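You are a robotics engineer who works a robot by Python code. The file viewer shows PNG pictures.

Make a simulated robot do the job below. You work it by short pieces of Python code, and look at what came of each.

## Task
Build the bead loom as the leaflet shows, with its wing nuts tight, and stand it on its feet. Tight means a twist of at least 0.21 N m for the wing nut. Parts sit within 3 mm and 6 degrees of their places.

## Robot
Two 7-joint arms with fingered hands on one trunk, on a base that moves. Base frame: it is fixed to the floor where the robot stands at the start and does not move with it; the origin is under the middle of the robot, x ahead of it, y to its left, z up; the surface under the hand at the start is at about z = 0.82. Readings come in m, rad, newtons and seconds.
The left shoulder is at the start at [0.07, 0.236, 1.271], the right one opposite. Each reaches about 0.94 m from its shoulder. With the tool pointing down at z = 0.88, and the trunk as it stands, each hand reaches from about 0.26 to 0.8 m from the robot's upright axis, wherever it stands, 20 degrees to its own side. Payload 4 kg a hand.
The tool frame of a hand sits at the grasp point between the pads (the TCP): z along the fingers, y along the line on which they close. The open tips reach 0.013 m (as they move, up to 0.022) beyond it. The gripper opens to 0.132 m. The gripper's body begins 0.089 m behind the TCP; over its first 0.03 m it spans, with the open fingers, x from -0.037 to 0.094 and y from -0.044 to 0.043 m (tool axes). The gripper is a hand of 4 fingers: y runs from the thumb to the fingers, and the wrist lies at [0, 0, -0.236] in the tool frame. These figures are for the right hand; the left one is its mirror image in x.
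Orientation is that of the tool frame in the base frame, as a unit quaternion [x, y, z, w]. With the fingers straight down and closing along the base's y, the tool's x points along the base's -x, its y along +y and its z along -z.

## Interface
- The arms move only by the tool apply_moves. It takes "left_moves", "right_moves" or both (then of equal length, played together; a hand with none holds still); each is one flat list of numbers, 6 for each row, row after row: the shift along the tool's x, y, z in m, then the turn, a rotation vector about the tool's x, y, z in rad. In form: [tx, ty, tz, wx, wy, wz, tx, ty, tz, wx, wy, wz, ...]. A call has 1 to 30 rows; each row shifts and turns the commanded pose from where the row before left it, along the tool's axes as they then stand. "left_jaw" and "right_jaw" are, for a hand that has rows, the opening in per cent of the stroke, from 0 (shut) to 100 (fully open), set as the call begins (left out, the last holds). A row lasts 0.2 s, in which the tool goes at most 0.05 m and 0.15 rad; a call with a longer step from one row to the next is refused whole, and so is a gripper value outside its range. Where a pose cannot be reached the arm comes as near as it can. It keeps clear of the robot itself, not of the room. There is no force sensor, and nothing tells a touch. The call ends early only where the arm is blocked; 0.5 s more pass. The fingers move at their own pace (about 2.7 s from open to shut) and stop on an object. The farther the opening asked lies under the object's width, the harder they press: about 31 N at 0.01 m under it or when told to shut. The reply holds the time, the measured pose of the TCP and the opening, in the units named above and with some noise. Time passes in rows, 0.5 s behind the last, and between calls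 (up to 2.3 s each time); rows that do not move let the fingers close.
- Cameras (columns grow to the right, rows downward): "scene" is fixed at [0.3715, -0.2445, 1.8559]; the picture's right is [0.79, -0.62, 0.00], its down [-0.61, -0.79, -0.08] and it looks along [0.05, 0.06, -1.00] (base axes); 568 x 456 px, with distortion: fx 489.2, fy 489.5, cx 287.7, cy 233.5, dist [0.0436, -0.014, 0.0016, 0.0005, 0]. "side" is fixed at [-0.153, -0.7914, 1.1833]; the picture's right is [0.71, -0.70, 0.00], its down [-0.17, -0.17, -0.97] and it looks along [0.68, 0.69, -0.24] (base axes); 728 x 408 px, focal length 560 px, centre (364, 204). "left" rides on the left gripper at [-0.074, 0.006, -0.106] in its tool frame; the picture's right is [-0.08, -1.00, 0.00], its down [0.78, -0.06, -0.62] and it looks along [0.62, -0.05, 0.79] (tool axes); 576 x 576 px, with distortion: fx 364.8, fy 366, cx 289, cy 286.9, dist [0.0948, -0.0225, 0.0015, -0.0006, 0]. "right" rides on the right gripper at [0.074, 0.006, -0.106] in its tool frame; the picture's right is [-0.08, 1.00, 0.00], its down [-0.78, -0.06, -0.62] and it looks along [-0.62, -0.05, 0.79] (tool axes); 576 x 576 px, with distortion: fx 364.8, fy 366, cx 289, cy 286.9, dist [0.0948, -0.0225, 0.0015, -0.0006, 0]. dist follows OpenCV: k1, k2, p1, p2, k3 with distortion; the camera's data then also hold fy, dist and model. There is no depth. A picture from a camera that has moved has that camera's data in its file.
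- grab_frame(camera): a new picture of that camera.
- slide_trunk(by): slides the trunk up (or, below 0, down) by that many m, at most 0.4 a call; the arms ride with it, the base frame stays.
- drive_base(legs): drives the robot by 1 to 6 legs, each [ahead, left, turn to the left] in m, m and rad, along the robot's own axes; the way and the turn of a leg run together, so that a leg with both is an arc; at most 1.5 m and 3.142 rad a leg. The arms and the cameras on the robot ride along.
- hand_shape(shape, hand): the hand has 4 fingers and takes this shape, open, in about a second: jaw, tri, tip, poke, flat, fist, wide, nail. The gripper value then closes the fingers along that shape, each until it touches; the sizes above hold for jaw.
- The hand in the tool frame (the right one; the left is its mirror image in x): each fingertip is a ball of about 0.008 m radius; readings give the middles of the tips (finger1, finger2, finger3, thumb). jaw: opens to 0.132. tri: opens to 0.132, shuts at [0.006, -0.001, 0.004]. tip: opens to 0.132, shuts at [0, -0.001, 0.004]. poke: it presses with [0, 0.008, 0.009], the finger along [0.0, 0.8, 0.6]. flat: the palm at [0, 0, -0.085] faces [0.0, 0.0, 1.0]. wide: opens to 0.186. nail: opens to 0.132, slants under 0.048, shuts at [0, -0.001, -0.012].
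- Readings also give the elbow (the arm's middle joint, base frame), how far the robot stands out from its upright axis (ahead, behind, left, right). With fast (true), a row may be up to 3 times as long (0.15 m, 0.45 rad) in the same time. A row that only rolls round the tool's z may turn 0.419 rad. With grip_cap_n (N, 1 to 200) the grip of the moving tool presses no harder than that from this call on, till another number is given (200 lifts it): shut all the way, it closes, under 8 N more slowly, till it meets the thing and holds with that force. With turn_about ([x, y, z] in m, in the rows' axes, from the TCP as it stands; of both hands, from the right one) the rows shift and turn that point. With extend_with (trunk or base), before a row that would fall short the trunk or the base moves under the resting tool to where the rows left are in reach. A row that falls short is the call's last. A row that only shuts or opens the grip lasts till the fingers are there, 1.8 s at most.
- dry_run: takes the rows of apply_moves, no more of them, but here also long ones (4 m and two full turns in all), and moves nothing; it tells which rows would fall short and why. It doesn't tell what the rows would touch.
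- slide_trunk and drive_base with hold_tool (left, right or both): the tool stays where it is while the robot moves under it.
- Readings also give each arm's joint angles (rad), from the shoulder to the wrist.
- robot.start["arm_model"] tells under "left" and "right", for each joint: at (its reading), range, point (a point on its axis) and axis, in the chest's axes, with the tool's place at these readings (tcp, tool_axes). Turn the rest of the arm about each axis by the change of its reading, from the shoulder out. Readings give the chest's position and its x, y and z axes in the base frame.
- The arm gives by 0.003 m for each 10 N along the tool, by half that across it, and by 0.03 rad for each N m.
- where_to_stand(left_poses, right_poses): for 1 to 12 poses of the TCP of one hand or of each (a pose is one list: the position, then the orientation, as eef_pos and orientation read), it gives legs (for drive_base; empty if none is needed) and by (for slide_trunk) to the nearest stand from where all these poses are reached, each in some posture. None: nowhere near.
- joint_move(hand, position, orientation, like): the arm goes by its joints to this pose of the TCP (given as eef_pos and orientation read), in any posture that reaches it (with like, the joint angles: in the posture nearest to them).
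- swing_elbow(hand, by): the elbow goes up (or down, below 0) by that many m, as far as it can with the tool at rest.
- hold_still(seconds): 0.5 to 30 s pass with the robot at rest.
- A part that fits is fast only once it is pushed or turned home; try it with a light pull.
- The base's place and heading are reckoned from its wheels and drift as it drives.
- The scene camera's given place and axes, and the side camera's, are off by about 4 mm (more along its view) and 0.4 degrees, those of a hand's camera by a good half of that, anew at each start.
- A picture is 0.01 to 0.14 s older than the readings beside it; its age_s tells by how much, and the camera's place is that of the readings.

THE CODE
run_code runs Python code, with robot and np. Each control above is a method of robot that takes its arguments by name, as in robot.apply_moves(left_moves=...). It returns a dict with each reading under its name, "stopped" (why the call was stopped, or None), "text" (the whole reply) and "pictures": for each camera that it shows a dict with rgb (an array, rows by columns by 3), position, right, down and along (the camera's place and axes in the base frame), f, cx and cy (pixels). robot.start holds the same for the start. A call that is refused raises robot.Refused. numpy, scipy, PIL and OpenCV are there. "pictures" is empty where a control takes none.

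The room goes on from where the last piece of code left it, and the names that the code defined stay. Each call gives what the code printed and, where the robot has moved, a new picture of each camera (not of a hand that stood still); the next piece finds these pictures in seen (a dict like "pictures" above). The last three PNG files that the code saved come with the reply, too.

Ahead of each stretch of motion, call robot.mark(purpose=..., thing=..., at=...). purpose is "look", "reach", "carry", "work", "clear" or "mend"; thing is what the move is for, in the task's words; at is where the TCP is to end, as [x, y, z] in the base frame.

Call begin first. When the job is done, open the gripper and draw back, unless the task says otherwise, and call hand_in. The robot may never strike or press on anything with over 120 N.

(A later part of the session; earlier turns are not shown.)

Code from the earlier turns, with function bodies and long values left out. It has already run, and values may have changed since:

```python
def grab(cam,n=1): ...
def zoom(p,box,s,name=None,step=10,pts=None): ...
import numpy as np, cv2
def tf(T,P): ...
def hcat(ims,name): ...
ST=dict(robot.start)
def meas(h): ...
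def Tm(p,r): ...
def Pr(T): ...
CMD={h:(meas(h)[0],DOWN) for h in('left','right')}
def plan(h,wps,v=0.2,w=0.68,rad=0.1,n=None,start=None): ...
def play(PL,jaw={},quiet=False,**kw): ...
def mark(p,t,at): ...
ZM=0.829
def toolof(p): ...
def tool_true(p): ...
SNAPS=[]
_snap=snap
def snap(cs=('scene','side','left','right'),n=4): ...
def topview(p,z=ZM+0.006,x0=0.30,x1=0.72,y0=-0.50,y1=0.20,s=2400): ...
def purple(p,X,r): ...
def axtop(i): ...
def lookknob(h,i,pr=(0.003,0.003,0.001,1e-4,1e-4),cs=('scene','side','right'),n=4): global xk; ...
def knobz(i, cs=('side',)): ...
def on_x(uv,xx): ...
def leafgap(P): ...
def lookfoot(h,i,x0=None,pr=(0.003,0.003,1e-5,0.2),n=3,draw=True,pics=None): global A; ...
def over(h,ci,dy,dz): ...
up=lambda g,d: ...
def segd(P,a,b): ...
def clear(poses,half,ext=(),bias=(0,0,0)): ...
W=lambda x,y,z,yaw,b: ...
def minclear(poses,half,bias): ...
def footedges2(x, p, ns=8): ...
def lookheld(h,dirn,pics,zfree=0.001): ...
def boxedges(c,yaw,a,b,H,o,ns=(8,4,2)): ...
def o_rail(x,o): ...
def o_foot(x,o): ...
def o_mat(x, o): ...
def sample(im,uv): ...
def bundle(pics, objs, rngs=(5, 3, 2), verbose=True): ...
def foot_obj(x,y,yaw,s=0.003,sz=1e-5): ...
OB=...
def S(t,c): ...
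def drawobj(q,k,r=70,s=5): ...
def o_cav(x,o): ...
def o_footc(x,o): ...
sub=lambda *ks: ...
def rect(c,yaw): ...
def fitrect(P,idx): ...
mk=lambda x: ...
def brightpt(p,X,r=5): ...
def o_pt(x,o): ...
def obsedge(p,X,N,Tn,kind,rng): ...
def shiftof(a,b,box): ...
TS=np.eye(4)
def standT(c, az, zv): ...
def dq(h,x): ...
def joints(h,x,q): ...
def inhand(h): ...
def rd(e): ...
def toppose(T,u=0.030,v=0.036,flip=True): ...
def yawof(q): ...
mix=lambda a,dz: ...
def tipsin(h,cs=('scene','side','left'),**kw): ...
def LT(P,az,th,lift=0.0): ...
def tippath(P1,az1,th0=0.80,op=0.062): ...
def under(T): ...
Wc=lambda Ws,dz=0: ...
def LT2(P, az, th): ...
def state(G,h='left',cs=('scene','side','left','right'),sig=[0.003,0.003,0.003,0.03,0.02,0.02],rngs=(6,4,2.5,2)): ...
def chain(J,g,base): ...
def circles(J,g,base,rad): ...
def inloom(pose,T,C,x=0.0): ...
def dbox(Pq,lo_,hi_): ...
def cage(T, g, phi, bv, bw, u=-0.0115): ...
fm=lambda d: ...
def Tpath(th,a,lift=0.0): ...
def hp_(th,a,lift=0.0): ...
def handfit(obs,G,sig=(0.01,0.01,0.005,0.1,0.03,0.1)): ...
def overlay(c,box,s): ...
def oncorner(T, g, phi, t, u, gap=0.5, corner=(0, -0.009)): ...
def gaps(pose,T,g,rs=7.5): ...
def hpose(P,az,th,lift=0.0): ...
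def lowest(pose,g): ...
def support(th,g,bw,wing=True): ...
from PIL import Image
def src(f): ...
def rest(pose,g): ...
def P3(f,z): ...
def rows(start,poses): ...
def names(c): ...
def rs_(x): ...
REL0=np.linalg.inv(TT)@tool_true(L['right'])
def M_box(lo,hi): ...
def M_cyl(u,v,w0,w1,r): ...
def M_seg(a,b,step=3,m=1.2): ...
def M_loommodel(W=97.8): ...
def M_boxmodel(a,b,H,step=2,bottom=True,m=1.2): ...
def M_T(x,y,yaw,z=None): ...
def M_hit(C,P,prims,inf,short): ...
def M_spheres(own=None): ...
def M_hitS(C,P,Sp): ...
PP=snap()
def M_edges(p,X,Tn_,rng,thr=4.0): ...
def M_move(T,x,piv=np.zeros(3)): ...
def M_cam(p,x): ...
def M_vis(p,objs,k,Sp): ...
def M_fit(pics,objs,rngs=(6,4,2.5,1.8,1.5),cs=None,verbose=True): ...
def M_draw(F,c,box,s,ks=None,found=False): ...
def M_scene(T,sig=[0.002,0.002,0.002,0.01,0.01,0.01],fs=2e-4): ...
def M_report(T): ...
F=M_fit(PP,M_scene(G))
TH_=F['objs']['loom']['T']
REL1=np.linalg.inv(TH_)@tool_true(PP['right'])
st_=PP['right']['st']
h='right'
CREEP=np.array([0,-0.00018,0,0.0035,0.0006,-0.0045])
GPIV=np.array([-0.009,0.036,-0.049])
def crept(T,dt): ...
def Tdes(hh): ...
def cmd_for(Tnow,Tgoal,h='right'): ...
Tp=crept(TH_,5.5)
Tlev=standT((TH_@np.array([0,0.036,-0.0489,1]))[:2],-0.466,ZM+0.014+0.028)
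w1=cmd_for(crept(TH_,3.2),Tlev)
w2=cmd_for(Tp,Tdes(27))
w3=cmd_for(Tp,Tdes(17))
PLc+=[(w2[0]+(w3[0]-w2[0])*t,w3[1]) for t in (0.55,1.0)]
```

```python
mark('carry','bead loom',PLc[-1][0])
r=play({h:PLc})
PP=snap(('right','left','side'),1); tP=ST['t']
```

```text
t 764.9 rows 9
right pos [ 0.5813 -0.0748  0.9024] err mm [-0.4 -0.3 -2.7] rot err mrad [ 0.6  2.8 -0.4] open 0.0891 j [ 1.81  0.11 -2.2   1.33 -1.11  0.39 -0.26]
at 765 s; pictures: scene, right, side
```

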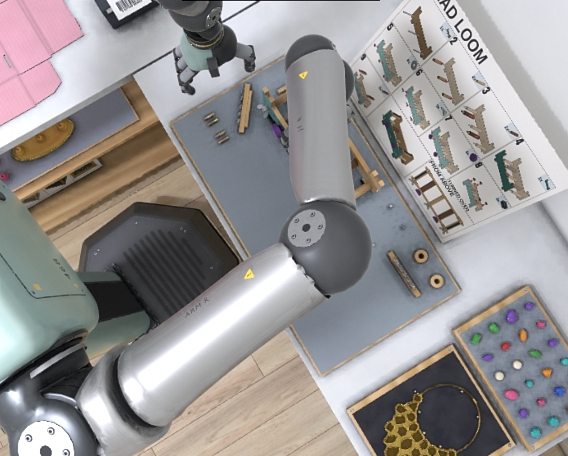

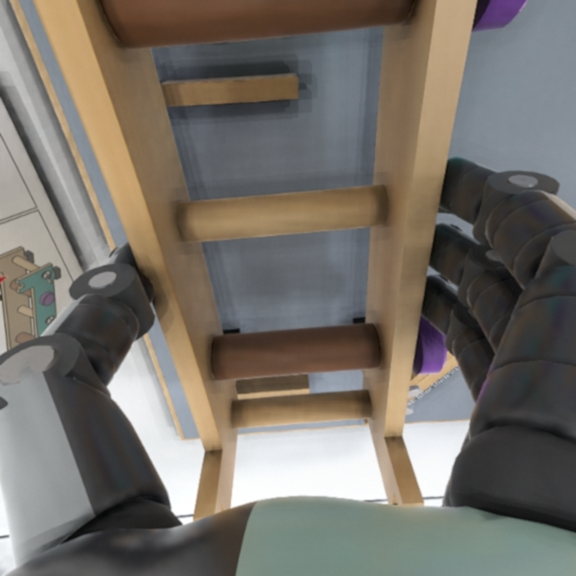

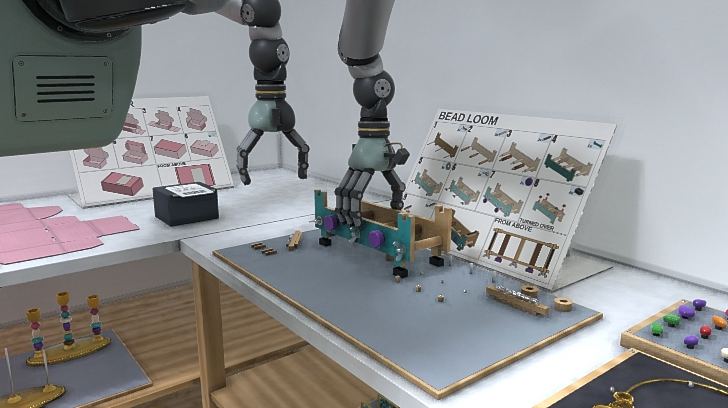

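```python
G=crept(tool_true(PP['right'])@np.linalg.inv(REL1),2.5)
F=M_fit(PP,M_scene(G)); TH2=F['objs']['loom']['T']
def M_err(F,T=None):
    T=F['objs']['loom']['T'] if T is None else T
    tb=M_report(T); ft=np.array([F['objs'][k]['T'][:2,3] for k in ('NL','NR','FL','FRt')])
    d=(tb[:,:2]-ft)@np.array([TS[:2,0],-TS[:2,2]]).T*1000
    print('tab-foot (u right, far) mm',np.round(d,2).tolist()); return d
M_err(F); print('sd',np.round(np.sqrt(np.diag(F['cov']))[:6]*1000,2))
REL2=np.linalg.inv(TH2)@tool_true(PP['right']); print(np.round(REL2[:3]*[1,1,1,1000],3))
hcat([M_draw(F,'side',(300,190,470,290),6),M_draw(F,'left',(330,100,576,480),3)],'/tmp/b.png')
Image.fromarray(M_draw(F,'right',(120,40,420,460),3)).save('/tmp/a.png')
```

```text
right shift [ 0.7 -1.1  0.1 -1.5  0.7 -1.8] {'loom': (295, 0.28), 'NL': (6, 0.41), 'FL': (6, 0.5), 'railL': (16, 0.17), 'railR': (24, 0.27), 'mat': (34, 0.13)}
left shift [-0.2 -0.5 -0.7  1.3 -0.3 -1.8] {'loom': (144, 0.34), 'NL': (11, 0.54), 'FL': (35, 0.36), 'railL': (39, 0.16), 'mat': (31, 0.19)}
side shift [-0.1  0.  -0.1 -0.1  0.4  0.6] {'loom': (554, 0.24), 'NL': (55, 0.15), 'NR': (55, 0.27), 'FRt': (56, 0.2), 'railL': (1, 0.68), 'railR': (4, 0.51), 'mat': (57, 0.27)}
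tabs NL NR FL FR [[0.5486, 0.0303], [0.5275, -0.1887], [0.637, 0.0217], [0.6158, -0.1972]] h [16.  18.6 14.8 17.4] az -0.0964
tab-foot (u right, far) mm [[-0.84, 1.02], [-0.85, -0.72], [-0.66, 1.3], [-0.84, -0.57]]
sd [0.13 0.21 0.17 1.66 1.   1.29]
[[  0.999   0.001   0.054  -9.139]
 [  0.054   0.038  -0.998  43.01 ]
 [ -0.003   0.999   0.038 -45.072]]
at 765 s; pictures: b.png, a.png
```

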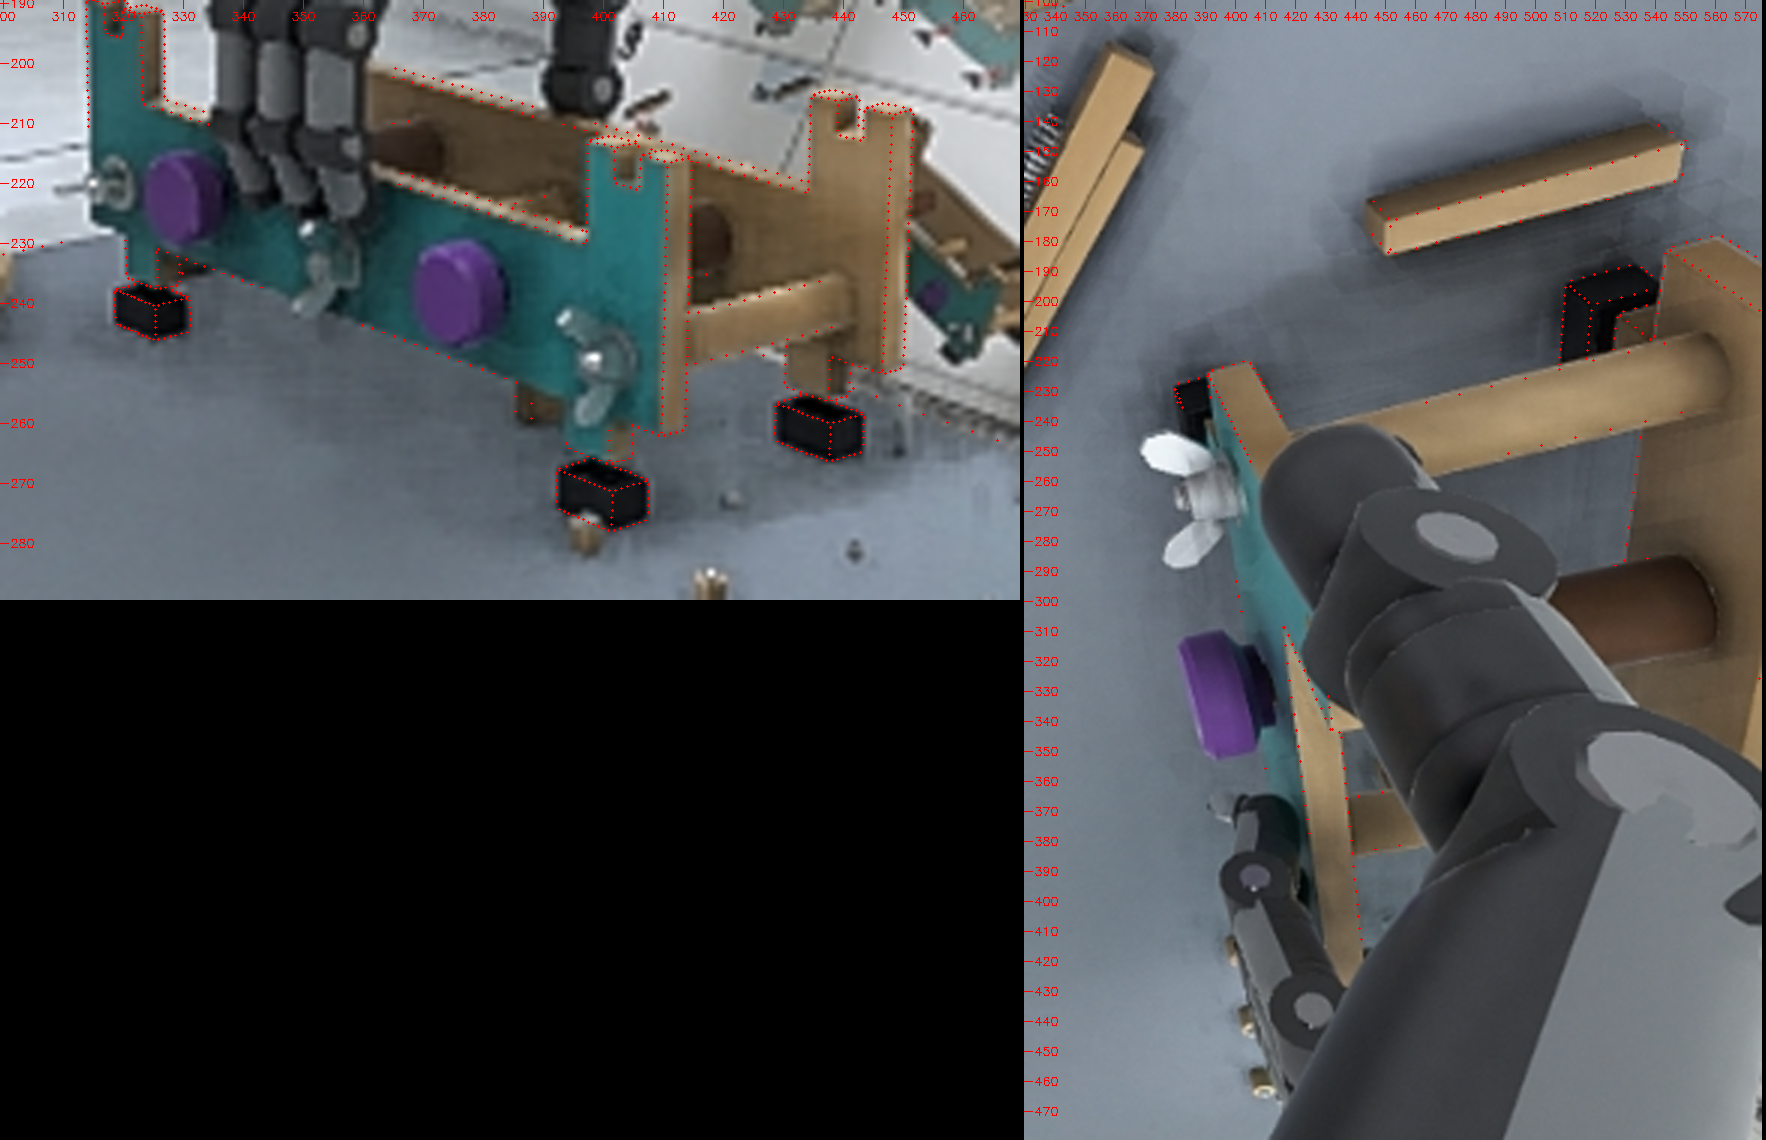

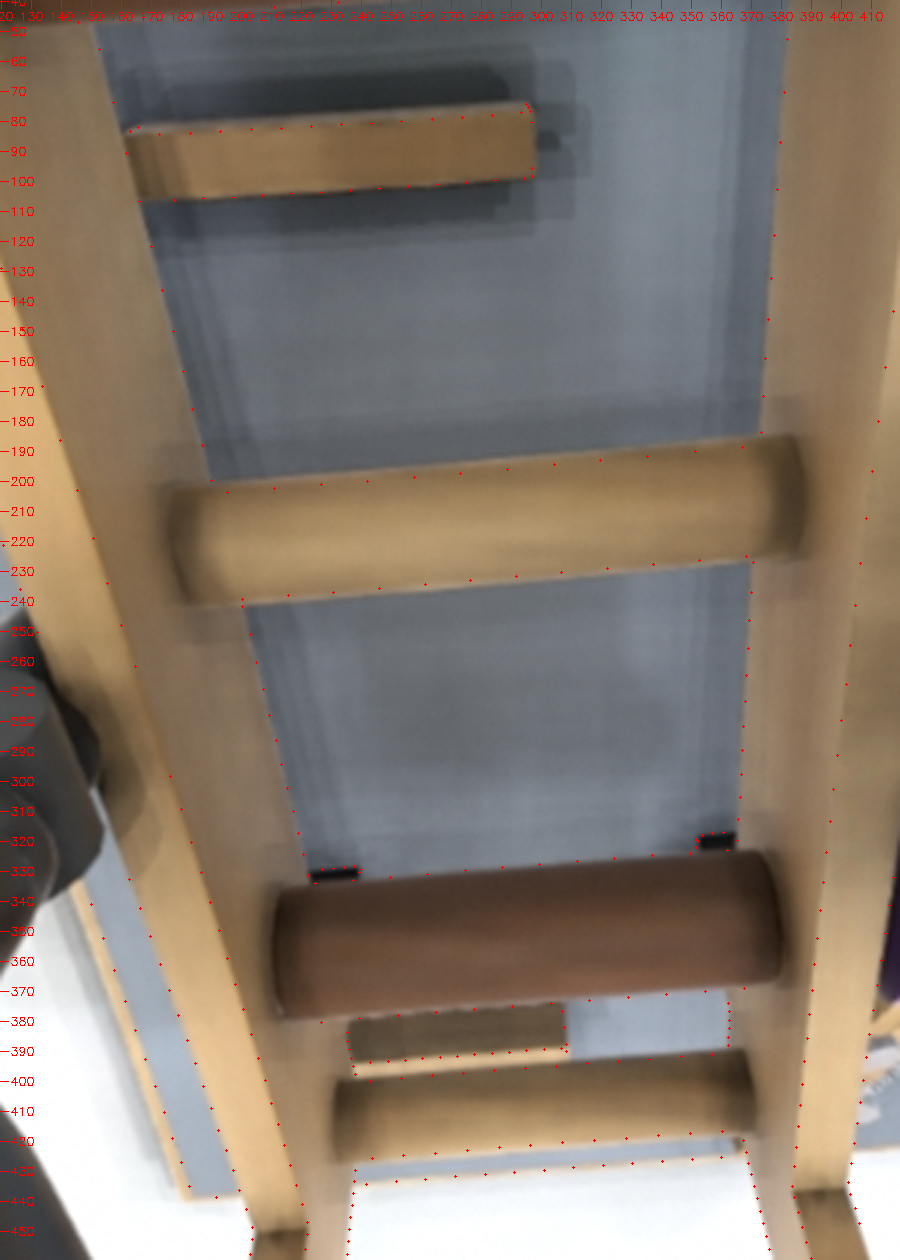

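```python
print(toolof(PP['right'])); print(Tm(*meas('right'))); print(tool_true(PP['right']))
print(toolof(dict(PP['right'],**PP['right']['raw'])) if isinstance(PP['right']['raw'],dict) else PP['right']['raw'])
print(ST['right_eef_pos'],ST['right_orientation'])
CREEP=np.array([0,-0.0002,0,0.0024,0.0003,-0.005])
for dt in (0,2.3,3.2,4.2): M_err(F,crept(TH2,dt))
ftm=np.array([F['objs'][k]['T'][:2,3] for k in ('NL','NR','FL','FRt')]); print(ftm)
```

```text
[[-0.0919 -0.9941 -0.0572  0.5801]
 [-0.9936  0.0953 -0.0601 -0.0734]
 [ 0.0652  0.0513 -0.9966  0.9026]
 [ 0.      0.      0.      1.    ]]
[[-0.0943 -0.9939 -0.0566  0.5813]
 [-0.9934  0.0976 -0.0595 -0.0748]
 [ 0.0647  0.0506 -0.9966  0.9024]
 [ 0.      0.      0.      1.    ]]
[[-0.0919 -0.9941 -0.0572  0.5801]
 [-0.9936  0.0953 -0.0601 -0.0734]
 [ 0.0652  0.0513 -0.9966  0.9026]
 [ 0.      0.      0.      1.    ]]
[[-0.0919 -0.9941 -0.0572  0.5801]
 [-0.9936  0.0953 -0.0601 -0.0734]
 [ 0.0652  0.0513 -0.9966  0.9026]
 [ 0.      0.      0.      1.    ]]
[0.5813, -0.0748, 0.9024] [-0.672, 0.74, -0.003, -0.041]
tabs NL NR FL FR [[0.5486, 0.0303], [0.5275, -0.1887], [0.637, 0.0217], [0.6158, -0.1972]] h [16.  18.6 14.8 17.4] az -0.0964
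tab-foot (u right, far) mm [[-0.84, 1.02], [-0.85, -0.72], [-0.66, 1.3], [-0.84, -0.57]]
tabs NL NR FL FR [[0.5489, 0.0308], [0.5278, -0.1882], [0.6373, 0.0223], [0.6162, -0.1967]] h [16.4 16.5 15.8 15.8] az -0.0958
tab-foot (u right, far) mm [[-1.38, 1.23], [-1.38, -0.38], [-1.26, 1.52], [-1.44, -0.23]]
tabs NL NR FL FR [[0.549, 0.031], [0.528, -0.188], [0.6374, 0.0225], [0.6164, -0.1965]] h [16.6 15.7 16.1 15.2] az -0.0956
tab-foot (u right, far) mm [[-1.59, 1.32], [-1.59, -0.24], [-1.5, 1.61], [-1.67, -0.09]]
tabs NL NR FL FR [[0.5491, 0.0312], [0.5282, -0.1878], [0.6375, 0.0228], [0.6166, -0.1962]] h [16.8 14.8 16.5 14.5] az -0.0953
tab-foot (u right, far) mm [[-1.82, 1.41], [-1.83, -0.09], [-1.75, 1.7], [-1.93, 0.06]]
[[ 0.5475  0.0295]
 [ 0.5281 -0.1896]
 [ 0.6356  0.0212]
 [ 0.6163 -0.1981]]
at 765 s; pictures: none, as the robot has not moved
```

```python
Tref=tool_true(PP['right']); tref=765.05
def loom_at(Tt,t): return Tt@np.linalg.inv(Tref)@crept(TH2,t-tref)
def resid(T):
    tb=tf(T,np.array([[u,-0.014,w] for w in(-0.0045,-0.0933) for u in(-0.11,0.11)]))
    return (tb[:,:2]-ftm)@np.array([TS[:2,0],-TS[:2,2]]).T*1000,(tb[:,2]-ZM)*1000
mark('work','feet',CMD[h][0]-[0,0,0.012])
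c1=cmd_for(loom_at(Tref,769.0),Tdes(14.3))
r=play({h:[c1]},quiet=True)
for it in range(3):
    Tt=tool_true(snap(('right',),1)['right']); tn=ST['t']+0.9
    d,hh=resid(loom_at(Tt,tn)); print(ST['t'],np.round(d,2).tolist(),np.round(hh,1))
    if np.abs(d).max()<0.6 or it==2: break
    r=play({h:[cmd_for(loom_at(Tt,tn+0.8),Tdes(13.8))]},quiet=True)
Tl=loom_at(Tt,tn)
PLi=[cmd_for(Tl,Tdes(z)) for z in (12.5,10.5,8.0)]
r=play({h:PLi})
PP2=snap(('right','left','side'),1)
```

```text
765.9 [[1.59, 0.23], [1.6, -0.03], [1.17, 0.52], [0.99, 0.12]] [14.1 15.5 13.9 15.3]
766.6 [[-0.72, 0.01], [-0.71, -0.04], [-1.23, 0.3], [-1.4, 0.12]] [12.9 13.8 12.8 13.8]
767.0 [[0.3, -0.79], [0.31, -1.08], [-0.11, -0.49], [-0.28, -0.93]] [14.9 15.4 14.9 15.3]
t 768.2 rows 3
right pos [ 0.5804 -0.076   0.8943] err mm [-0.5  0.  -2.2] rot err mrad [-1.6 -0.1  2.2] open 0.0891 j [ 1.79  0.11 -2.2   1.34 -1.1   0.37 -0.26]
at 768 s; pictures: scene, right, side
```

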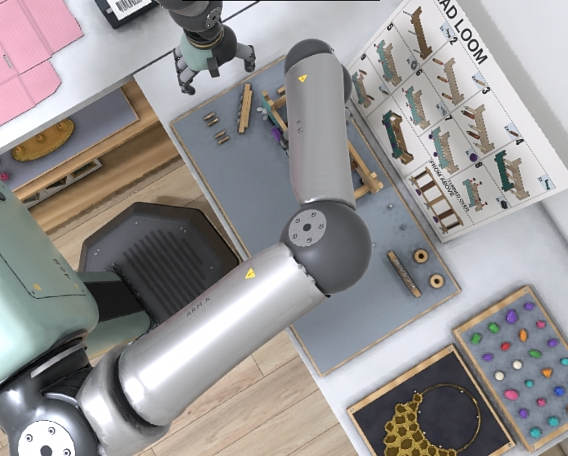

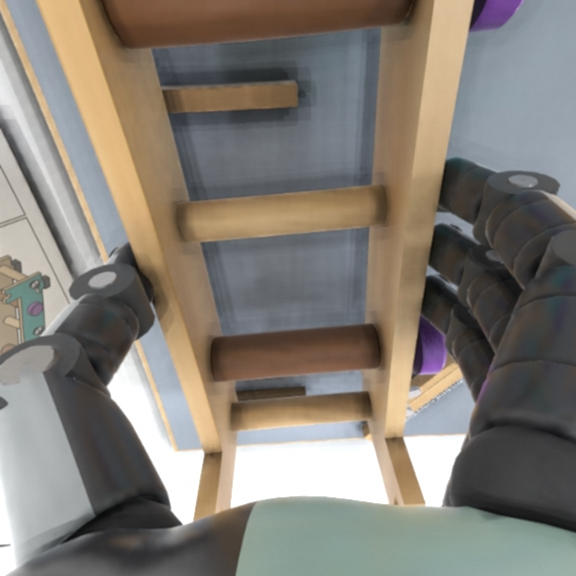

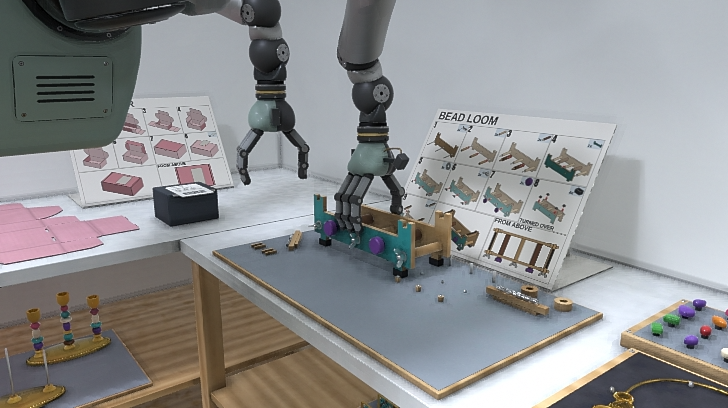

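```python
G=crept(tool_true(PP2['right'])@np.linalg.inv(REL2),3)
F=M_fit(PP2,M_scene(G,fs=6e-4)); TH3=F['objs']['loom']['T']; M_err(F)
print([np.round(F['objs'][k]['T'][:2,3],4) for k in ('NL','NR','FL','FRt')])
REL3=np.linalg.inv(TH3)@tool_true(PP2['right']); print(np.round(REL3[:3]*[1,1,1,1000],3))
hcat([zoom(PP2['side'],(300,190,470,290),6),zoom(PP2['left'],(350,160,576,300),4)],'/tmp/b.png')
hcat([M_draw(F,'side',(300,190,470,290),6),M_draw(F,'left',(350,160,576,300),4)],'/tmp/a.png')
```

```text
right shift [-0.4 -1.4 -0.4 -1.1  2.5 -0.6] {'loom': (293, 0.28), 'railL': (2, 0.35), 'railR': (22, 0.2), 'mat': (35, 0.28)}
left shift [-0.  -0.3 -0.5  0.9 -0.8 -2.1] {'loom': (178, 0.32), 'NL': (4, 0.52), 'FL': (25, 0.17), 'railL': (41, 0.15), 'mat': (31, 0.32)}
side shift [-0.1 -0.  -0.1 -0.1  0.6  0.5] {'loom': (509, 0.19), 'NL': (53, 0.18), 'NR': (41, 0.23), 'FRt': (52, 0.22), 'mat': (52, 0.3)}
tabs NL NR FL FR [[0.5469, 0.0295], [0.5276, -0.1897], [0.6353, 0.0217], [0.616, -0.1975]] h [7.4 7.3 7.4 7.4] az -0.0878
tab-foot (u right, far) mm [[-0.05, -0.69], [0.12, -0.59], [-0.76, -0.46], [-0.54, -0.28]]
[array([0.5476, 0.0294]), array([ 0.5282, -0.1896]), array([0.6357, 0.0209]), array([ 0.6163, -0.198 ])]
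[[  0.998  -0.001   0.07   -9.649]
 [  0.07    0.045  -0.997  43.915]
 [ -0.002   0.999   0.045 -46.525]]
at 768 s; pictures: b.png, a.png
```

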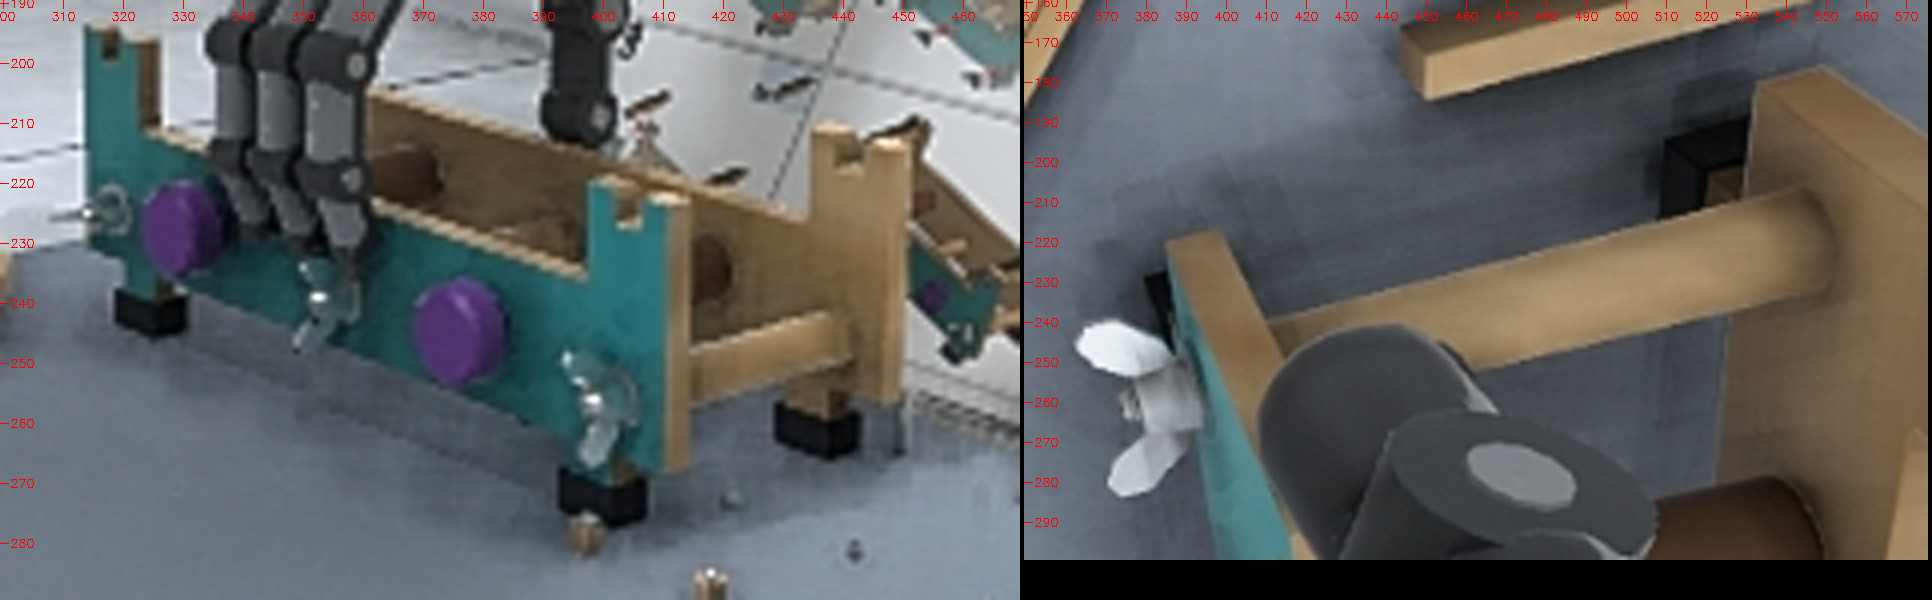

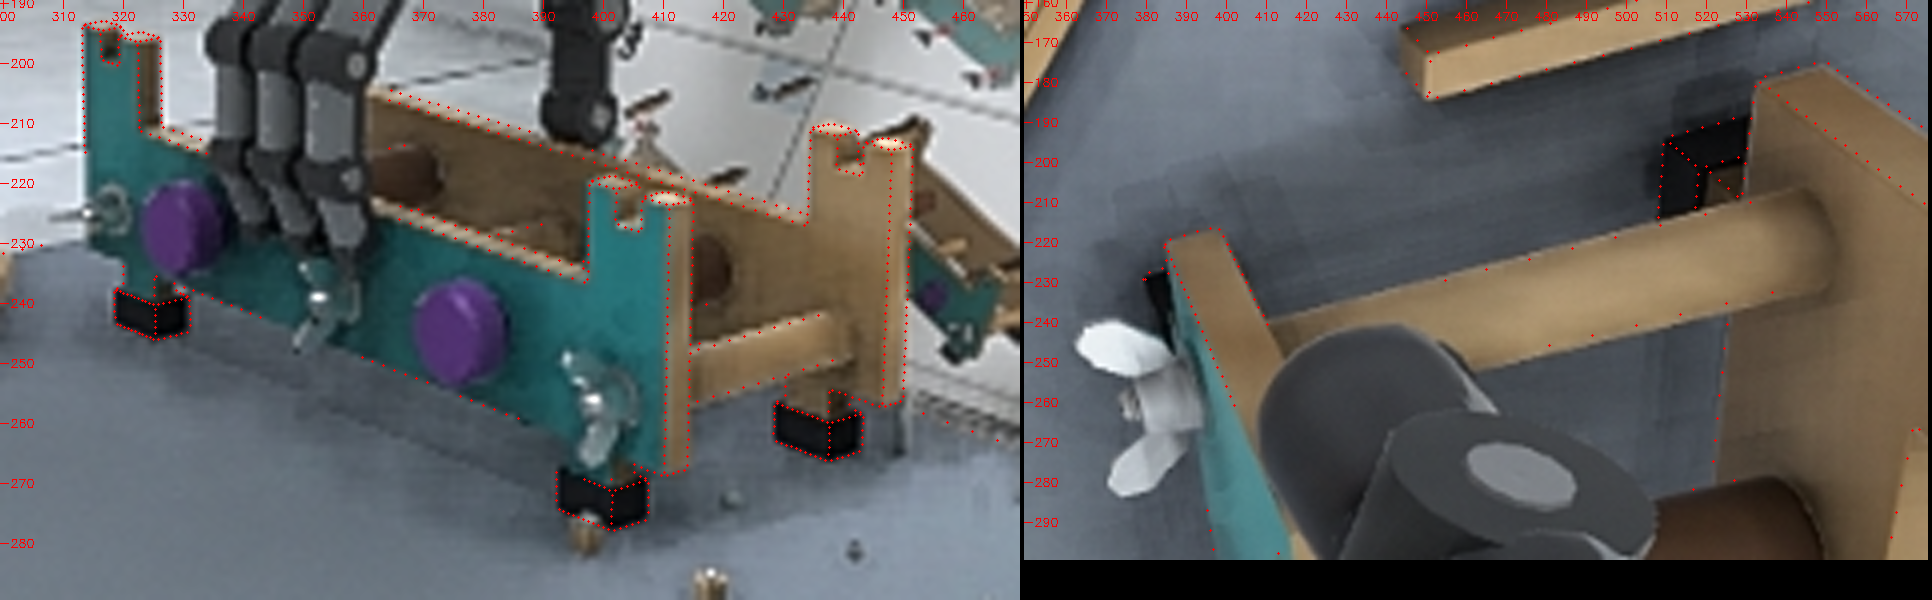

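```python
pA,qA=CMD[h]
mark('work','feet',pA-[0,0,0.015])
r=play({h:[(pA-[0,0,dz],qA) for dz in (0.003,0.006,0.009,0.012,0.015)]})
PP3=snap(('right','left','side'),2)
G=TH3.copy(); G[2,3]-=0.0045
F=M_fit(PP3,M_scene(G,fs=6e-4)); TH4=F['objs']['loom']['T']; M_err(F)
REL4=np.linalg.inv(TH4)@tool_true(PP3['right']); print(np.round(REL4[:3]*[1,1,1,1000],3)); print(tool_true(PP3['right'])[:3,3]-CMD[h][0])
hcat([M_draw(F,'side',(300,190,470,290),6),M_draw(F,'left',(350,160,576,300),4)],'/tmp/a.png')
```

```text
t 769.8 rows 5
right pos [ 0.5807 -0.0754  0.8879] err mm [-0.2  0.6  6.4] rot err mrad [2.7 1.2 2.1] open 0.0891 j [ 1.78  0.1  -2.21  1.31 -1.1   0.37 -0.26]
right shift [ 0.6 -0.4 -0.6 -0.5  2.5  1.1] {'loom': (293, 0.2), 'NL': (3, 0.1), 'FL': (1, 0.43), 'railL': (1, 0.05), 'railR': (25, 0.3), 'mat': (34, 0.38)}
left shift [-1.1 -1.  -0.8  0.4  0.9 -2.5] {'loom': (162, 0.23), 'FL': (19, 0.3), 'railL': (41, 0.15), 'mat': (32, 0.21)}
side shift [-0.1  0.  -0.1 -0.1  0.7  0.6] {'loom': (507, 0.19), 'NL': (45, 0.2), 'NR': (28, 0.3), 'FRt': (46, 0.29), 'mat': (53, 0.37)}
tabs NL NR FL FR [[0.5471, 0.0304], [0.5279, -0.1887], [0.6356, 0.0226], [0.6163, -0.1965]] h [2.2 2.1 2.  1.9] az -0.0876
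tab-foot (u right, far) mm [[-0.76, -0.34], [-0.71, -0.2], [-1.28, -0.03], [-1.4, 0.01]]
[[  0.998  -0.003   0.068  -8.06 ]
 [  0.068   0.041  -0.997  42.824]
 [  0.      0.999   0.041 -45.994]]
[-0.0012  0.0012  0.0063]
at 770 s; pictures: scene, right, side, a.png
```

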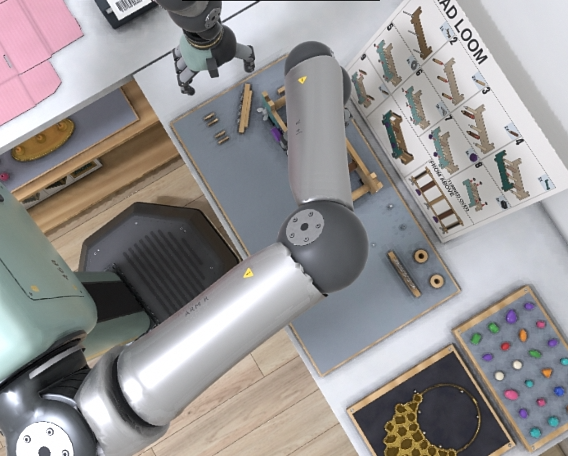

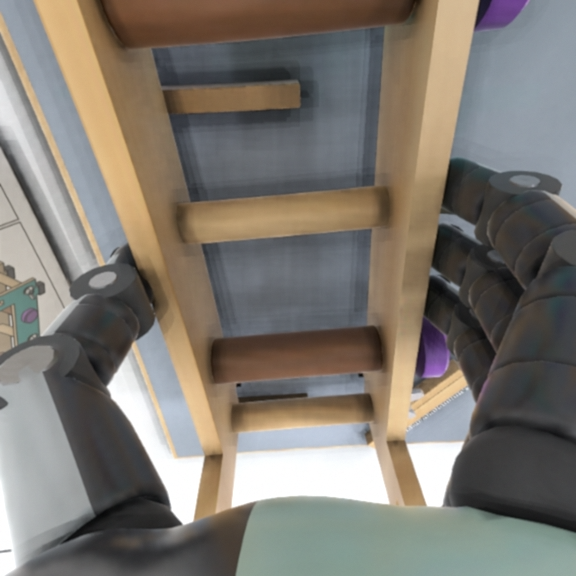

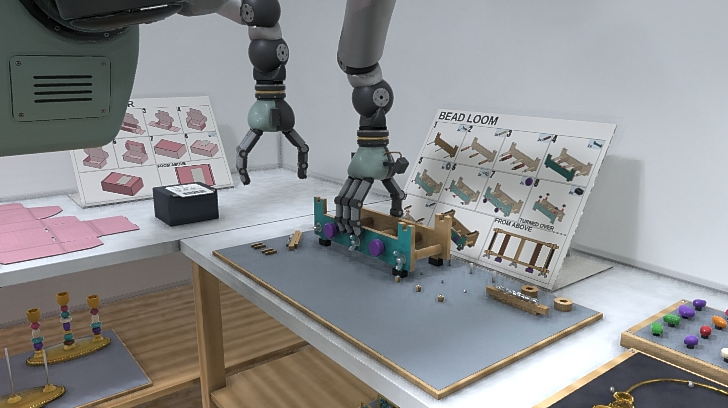

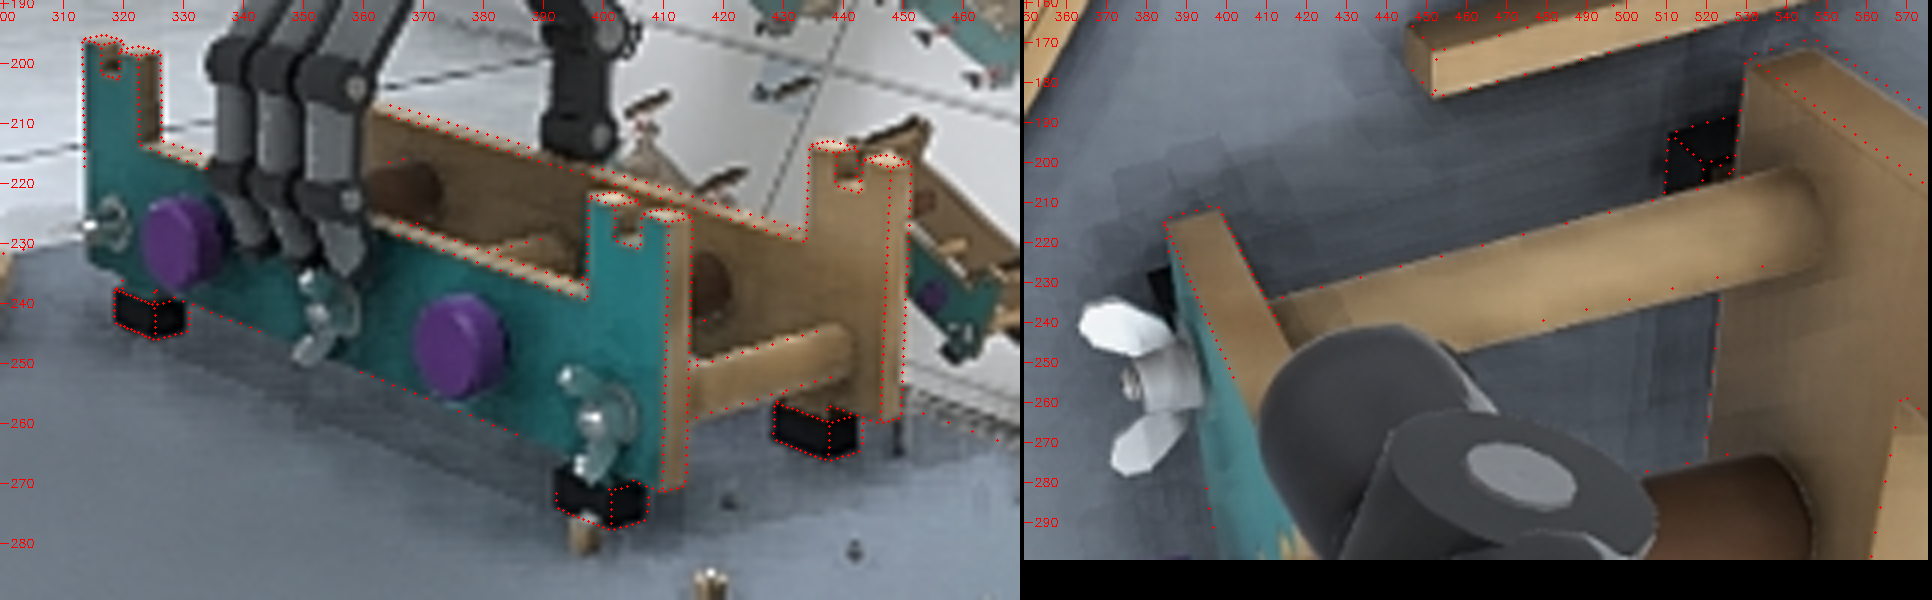

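```python
pA,qA=CMD[h]
mark('work','feet',pA+[0,0,0.017])
r=play({h:[(pA+[0,0,dz],qA) for dz in (-0.0025,-0.0045,-0.0045,0.002,0.008,0.013,0.017)]})
PP4=snap(('right','left','side'),2)
G=tool_true(PP4['right'])@np.linalg.inv(REL4)
ob=M_scene(G,sig=[0.002,0.002,0.003,0.02,0.01,0.02],fs=6e-4)
for k in ('NL','FL','NR','FRt'): ob[k]['nofit']=True; ob[k]['T']=ob[k]['T'].copy(); ob[k]['T'][2,3]+=G[2,3]-TH4[2,3]
F=M_fit(PP4,ob); TH5=F['objs']['loom']['T']; M_report(TH5)
REL5=np.linalg.inv(TH5)@tool_true(PP4['right']); print(np.round(REL5[:3]*[1,1,1,1000],3)); print(tool_true(PP4['right'])[:3,3]-CMD[h][0])
hcat([zoom(PP4['side'],(300,190,470,290),6),zoom(PP4['left'],(350,160,576,300),4)],'/tmp/b.png')
hcat([zoom(PP4['right'],(180,300,420,440),4),zoom(PP3['right'],(180,300,420,440),4)],'/tmp/a.png')
```

```text
t 772.2 rows 7
right pos [ 0.5802 -0.0752  0.8962] err mm [-0.7  0.8 -2.3] rot err mrad [-0.1  4.1  0.6] open 0.0891 j [ 1.8   0.11 -2.19  1.34 -1.11  0.38 -0.26]
right shift [ 0.4 -1.2  0.2 -0.3  1.3 -0. ] {'loom': (285, 0.25), 'railL': (16, 0.22), 'railR': (27, 0.26), 'mat': (32, 0.27)}
left shift [-0.5 -0.7 -0.9  0.4  0.4 -1.6] {'loom': (141, 0.27), 'railL': (41, 0.14), 'mat': (32, 0.2)}
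side shift [-0.1  0.  -0.  -0.   0.3  0.4] {'loom': (517, 0.2), 'railR': (1, 0.21), 'mat': (51, 0.21)}
tabs NL NR FL FR [[0.546, 0.0305], [0.5268, -0.1886], [0.6345, 0.0228], [0.6152, -0.1964]] h [14.9 11.6 13.2 10. ] az -0.0878
[[  0.997  -0.003   0.082  -9.562]
 [  0.082   0.033  -0.996  40.391]
 [  0.      0.999   0.033 -45.916]]
[-0.0015  0.002  -0.0026]
at 773 s; pictures: scene, right, side, b.png, a.png
```

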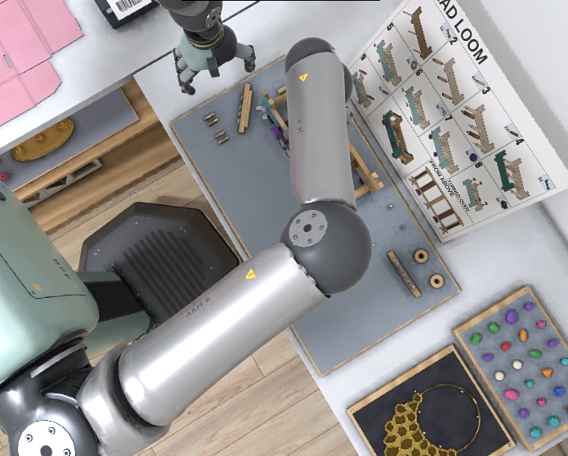

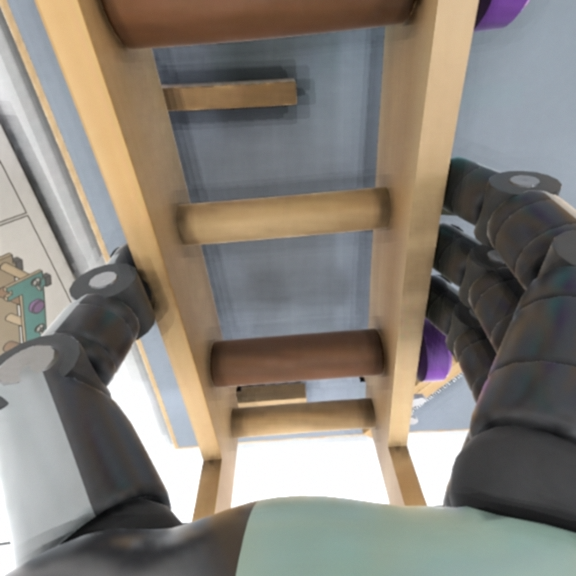

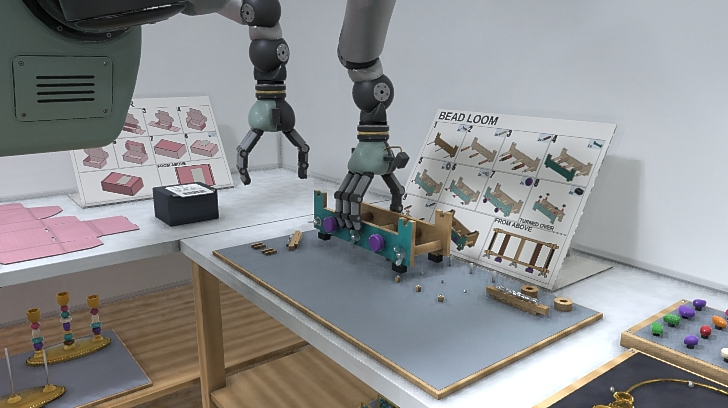

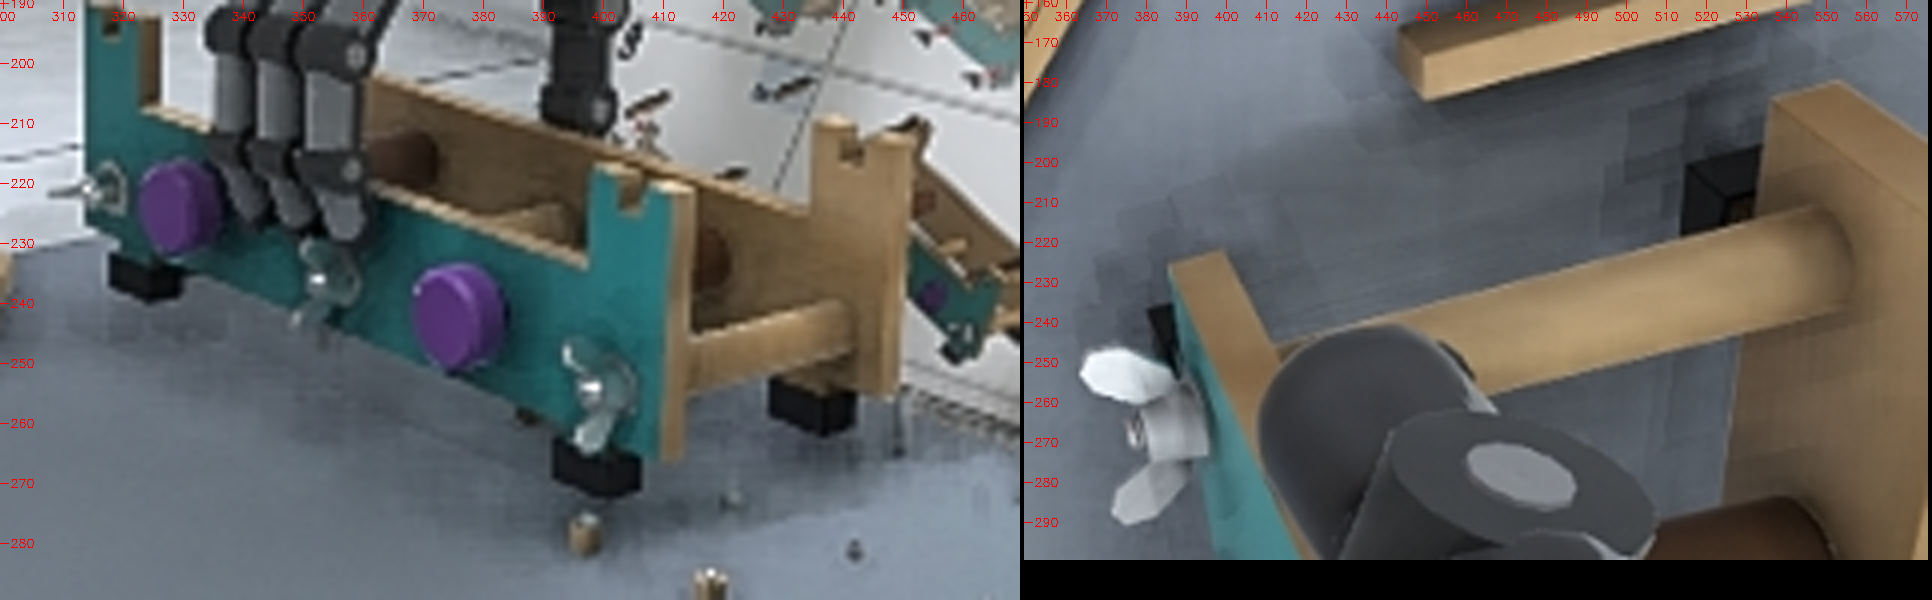

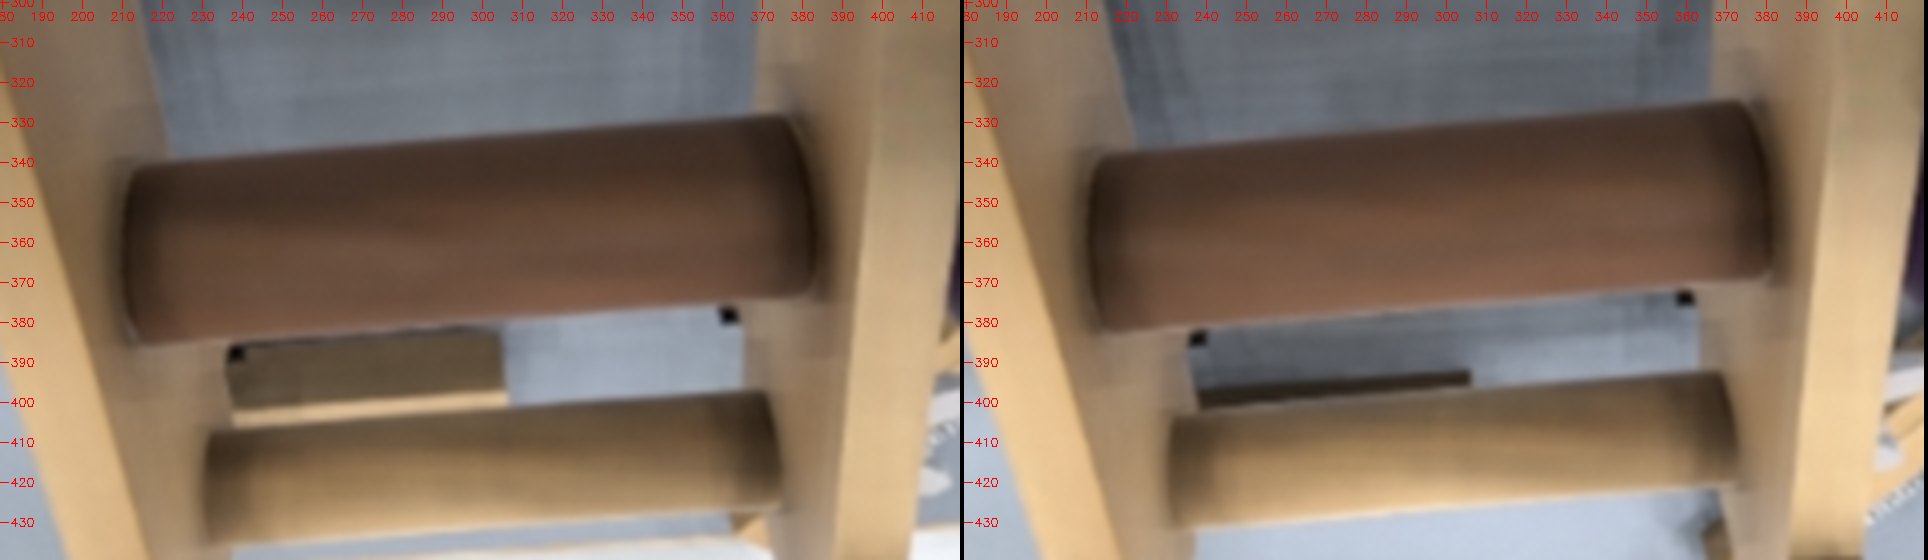

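```python
pb=S(752.3,'left')
hcat([zoom(pb,(270,100,390,270),7),zoom(PP4['side'],(470,270,590,330),7)],'/tmp/a.png')
print([(round(s[0],1),list(s[1].keys())) for s in SNAPS[::max(1,len(SNAPS)//40)]])
Image.fromarray(topview(PP4['scene'],0.835,0.25,0.85,-0.6,0.5,1100)).save('/tmp/b.png')
```

```text
[(157.1, ['scene', 'side', 'left', 'right']), (174.3, ['scene', 'side', 'left', 'right']), (192.7, ['scene', 'side', 'left', 'right']), (216.7, ['scene', 'side', 'left', 'right']), (236.6, ['scene', 'side', 'left', 'right']), (250.5, ['scene', 'side', 'left', 'right']), (272.4, ['scene', 'side', 'left', 'right']), (296.4, ['right']), (314.8, ['scene', 'side', 'left', 'right']), (350.8, ['left']), (374.9, ['scene', 'side', 'left', 'right']), (384.0, ['left']), (392.1, ['left']), (399.5, ['left']), (409.5, ['left']), (421.1, ['left']), (433.6, ['left']), (447.3, ['left', 'scene']), (454.0, ['left']), (468.7, ['left']), (485.8, ['left']), (516.2, ['left', 'right']), (525.9, ['left', 'right']), (534.0, ['left', 'right']), (538.8, ['scene', 'side', 'left', 'right']), (555.1, ['left', 'right']), (590.8, ['left', 'right']), (599.7, ['left', 'right']), (603.3, ['left', 'right']), (610.2, ['left', 'right']), (618.2, ['left', 'right']), (625.1, ['scene', 'side']), (637.1, ['scene', 'side', 'right']), (647.6, ['scene', 'side', 'right']), (664.6, ['scene', 'side', 'left', 'right']), (682.5, ['scene', 'side', 'left', 'right']), (701.6, ['scene', 'side', 'left', 'right']), (710.5, ['scene', 'side', 'left', 'right']), (730.0, ['scene', 'side', 'left', 'right']), (741.0, ['scene', 'side', 'left', 'right']), (754.1, ['scene', 'side', 'left', 'right']), (768.2, ['right', 'left', 'side'])]
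Traceback (most recent call last):
  File "code432", line 4, in <module>
    Image.fromarray(topview(PP4['scene'],0.835,0.25,0.85,-0.6,0.5,1100)).save('/tmp/b.png')
                            ~~~^^^^^^^^^
KeyError: 'scene'
at 773 s; pictures: a.png
```

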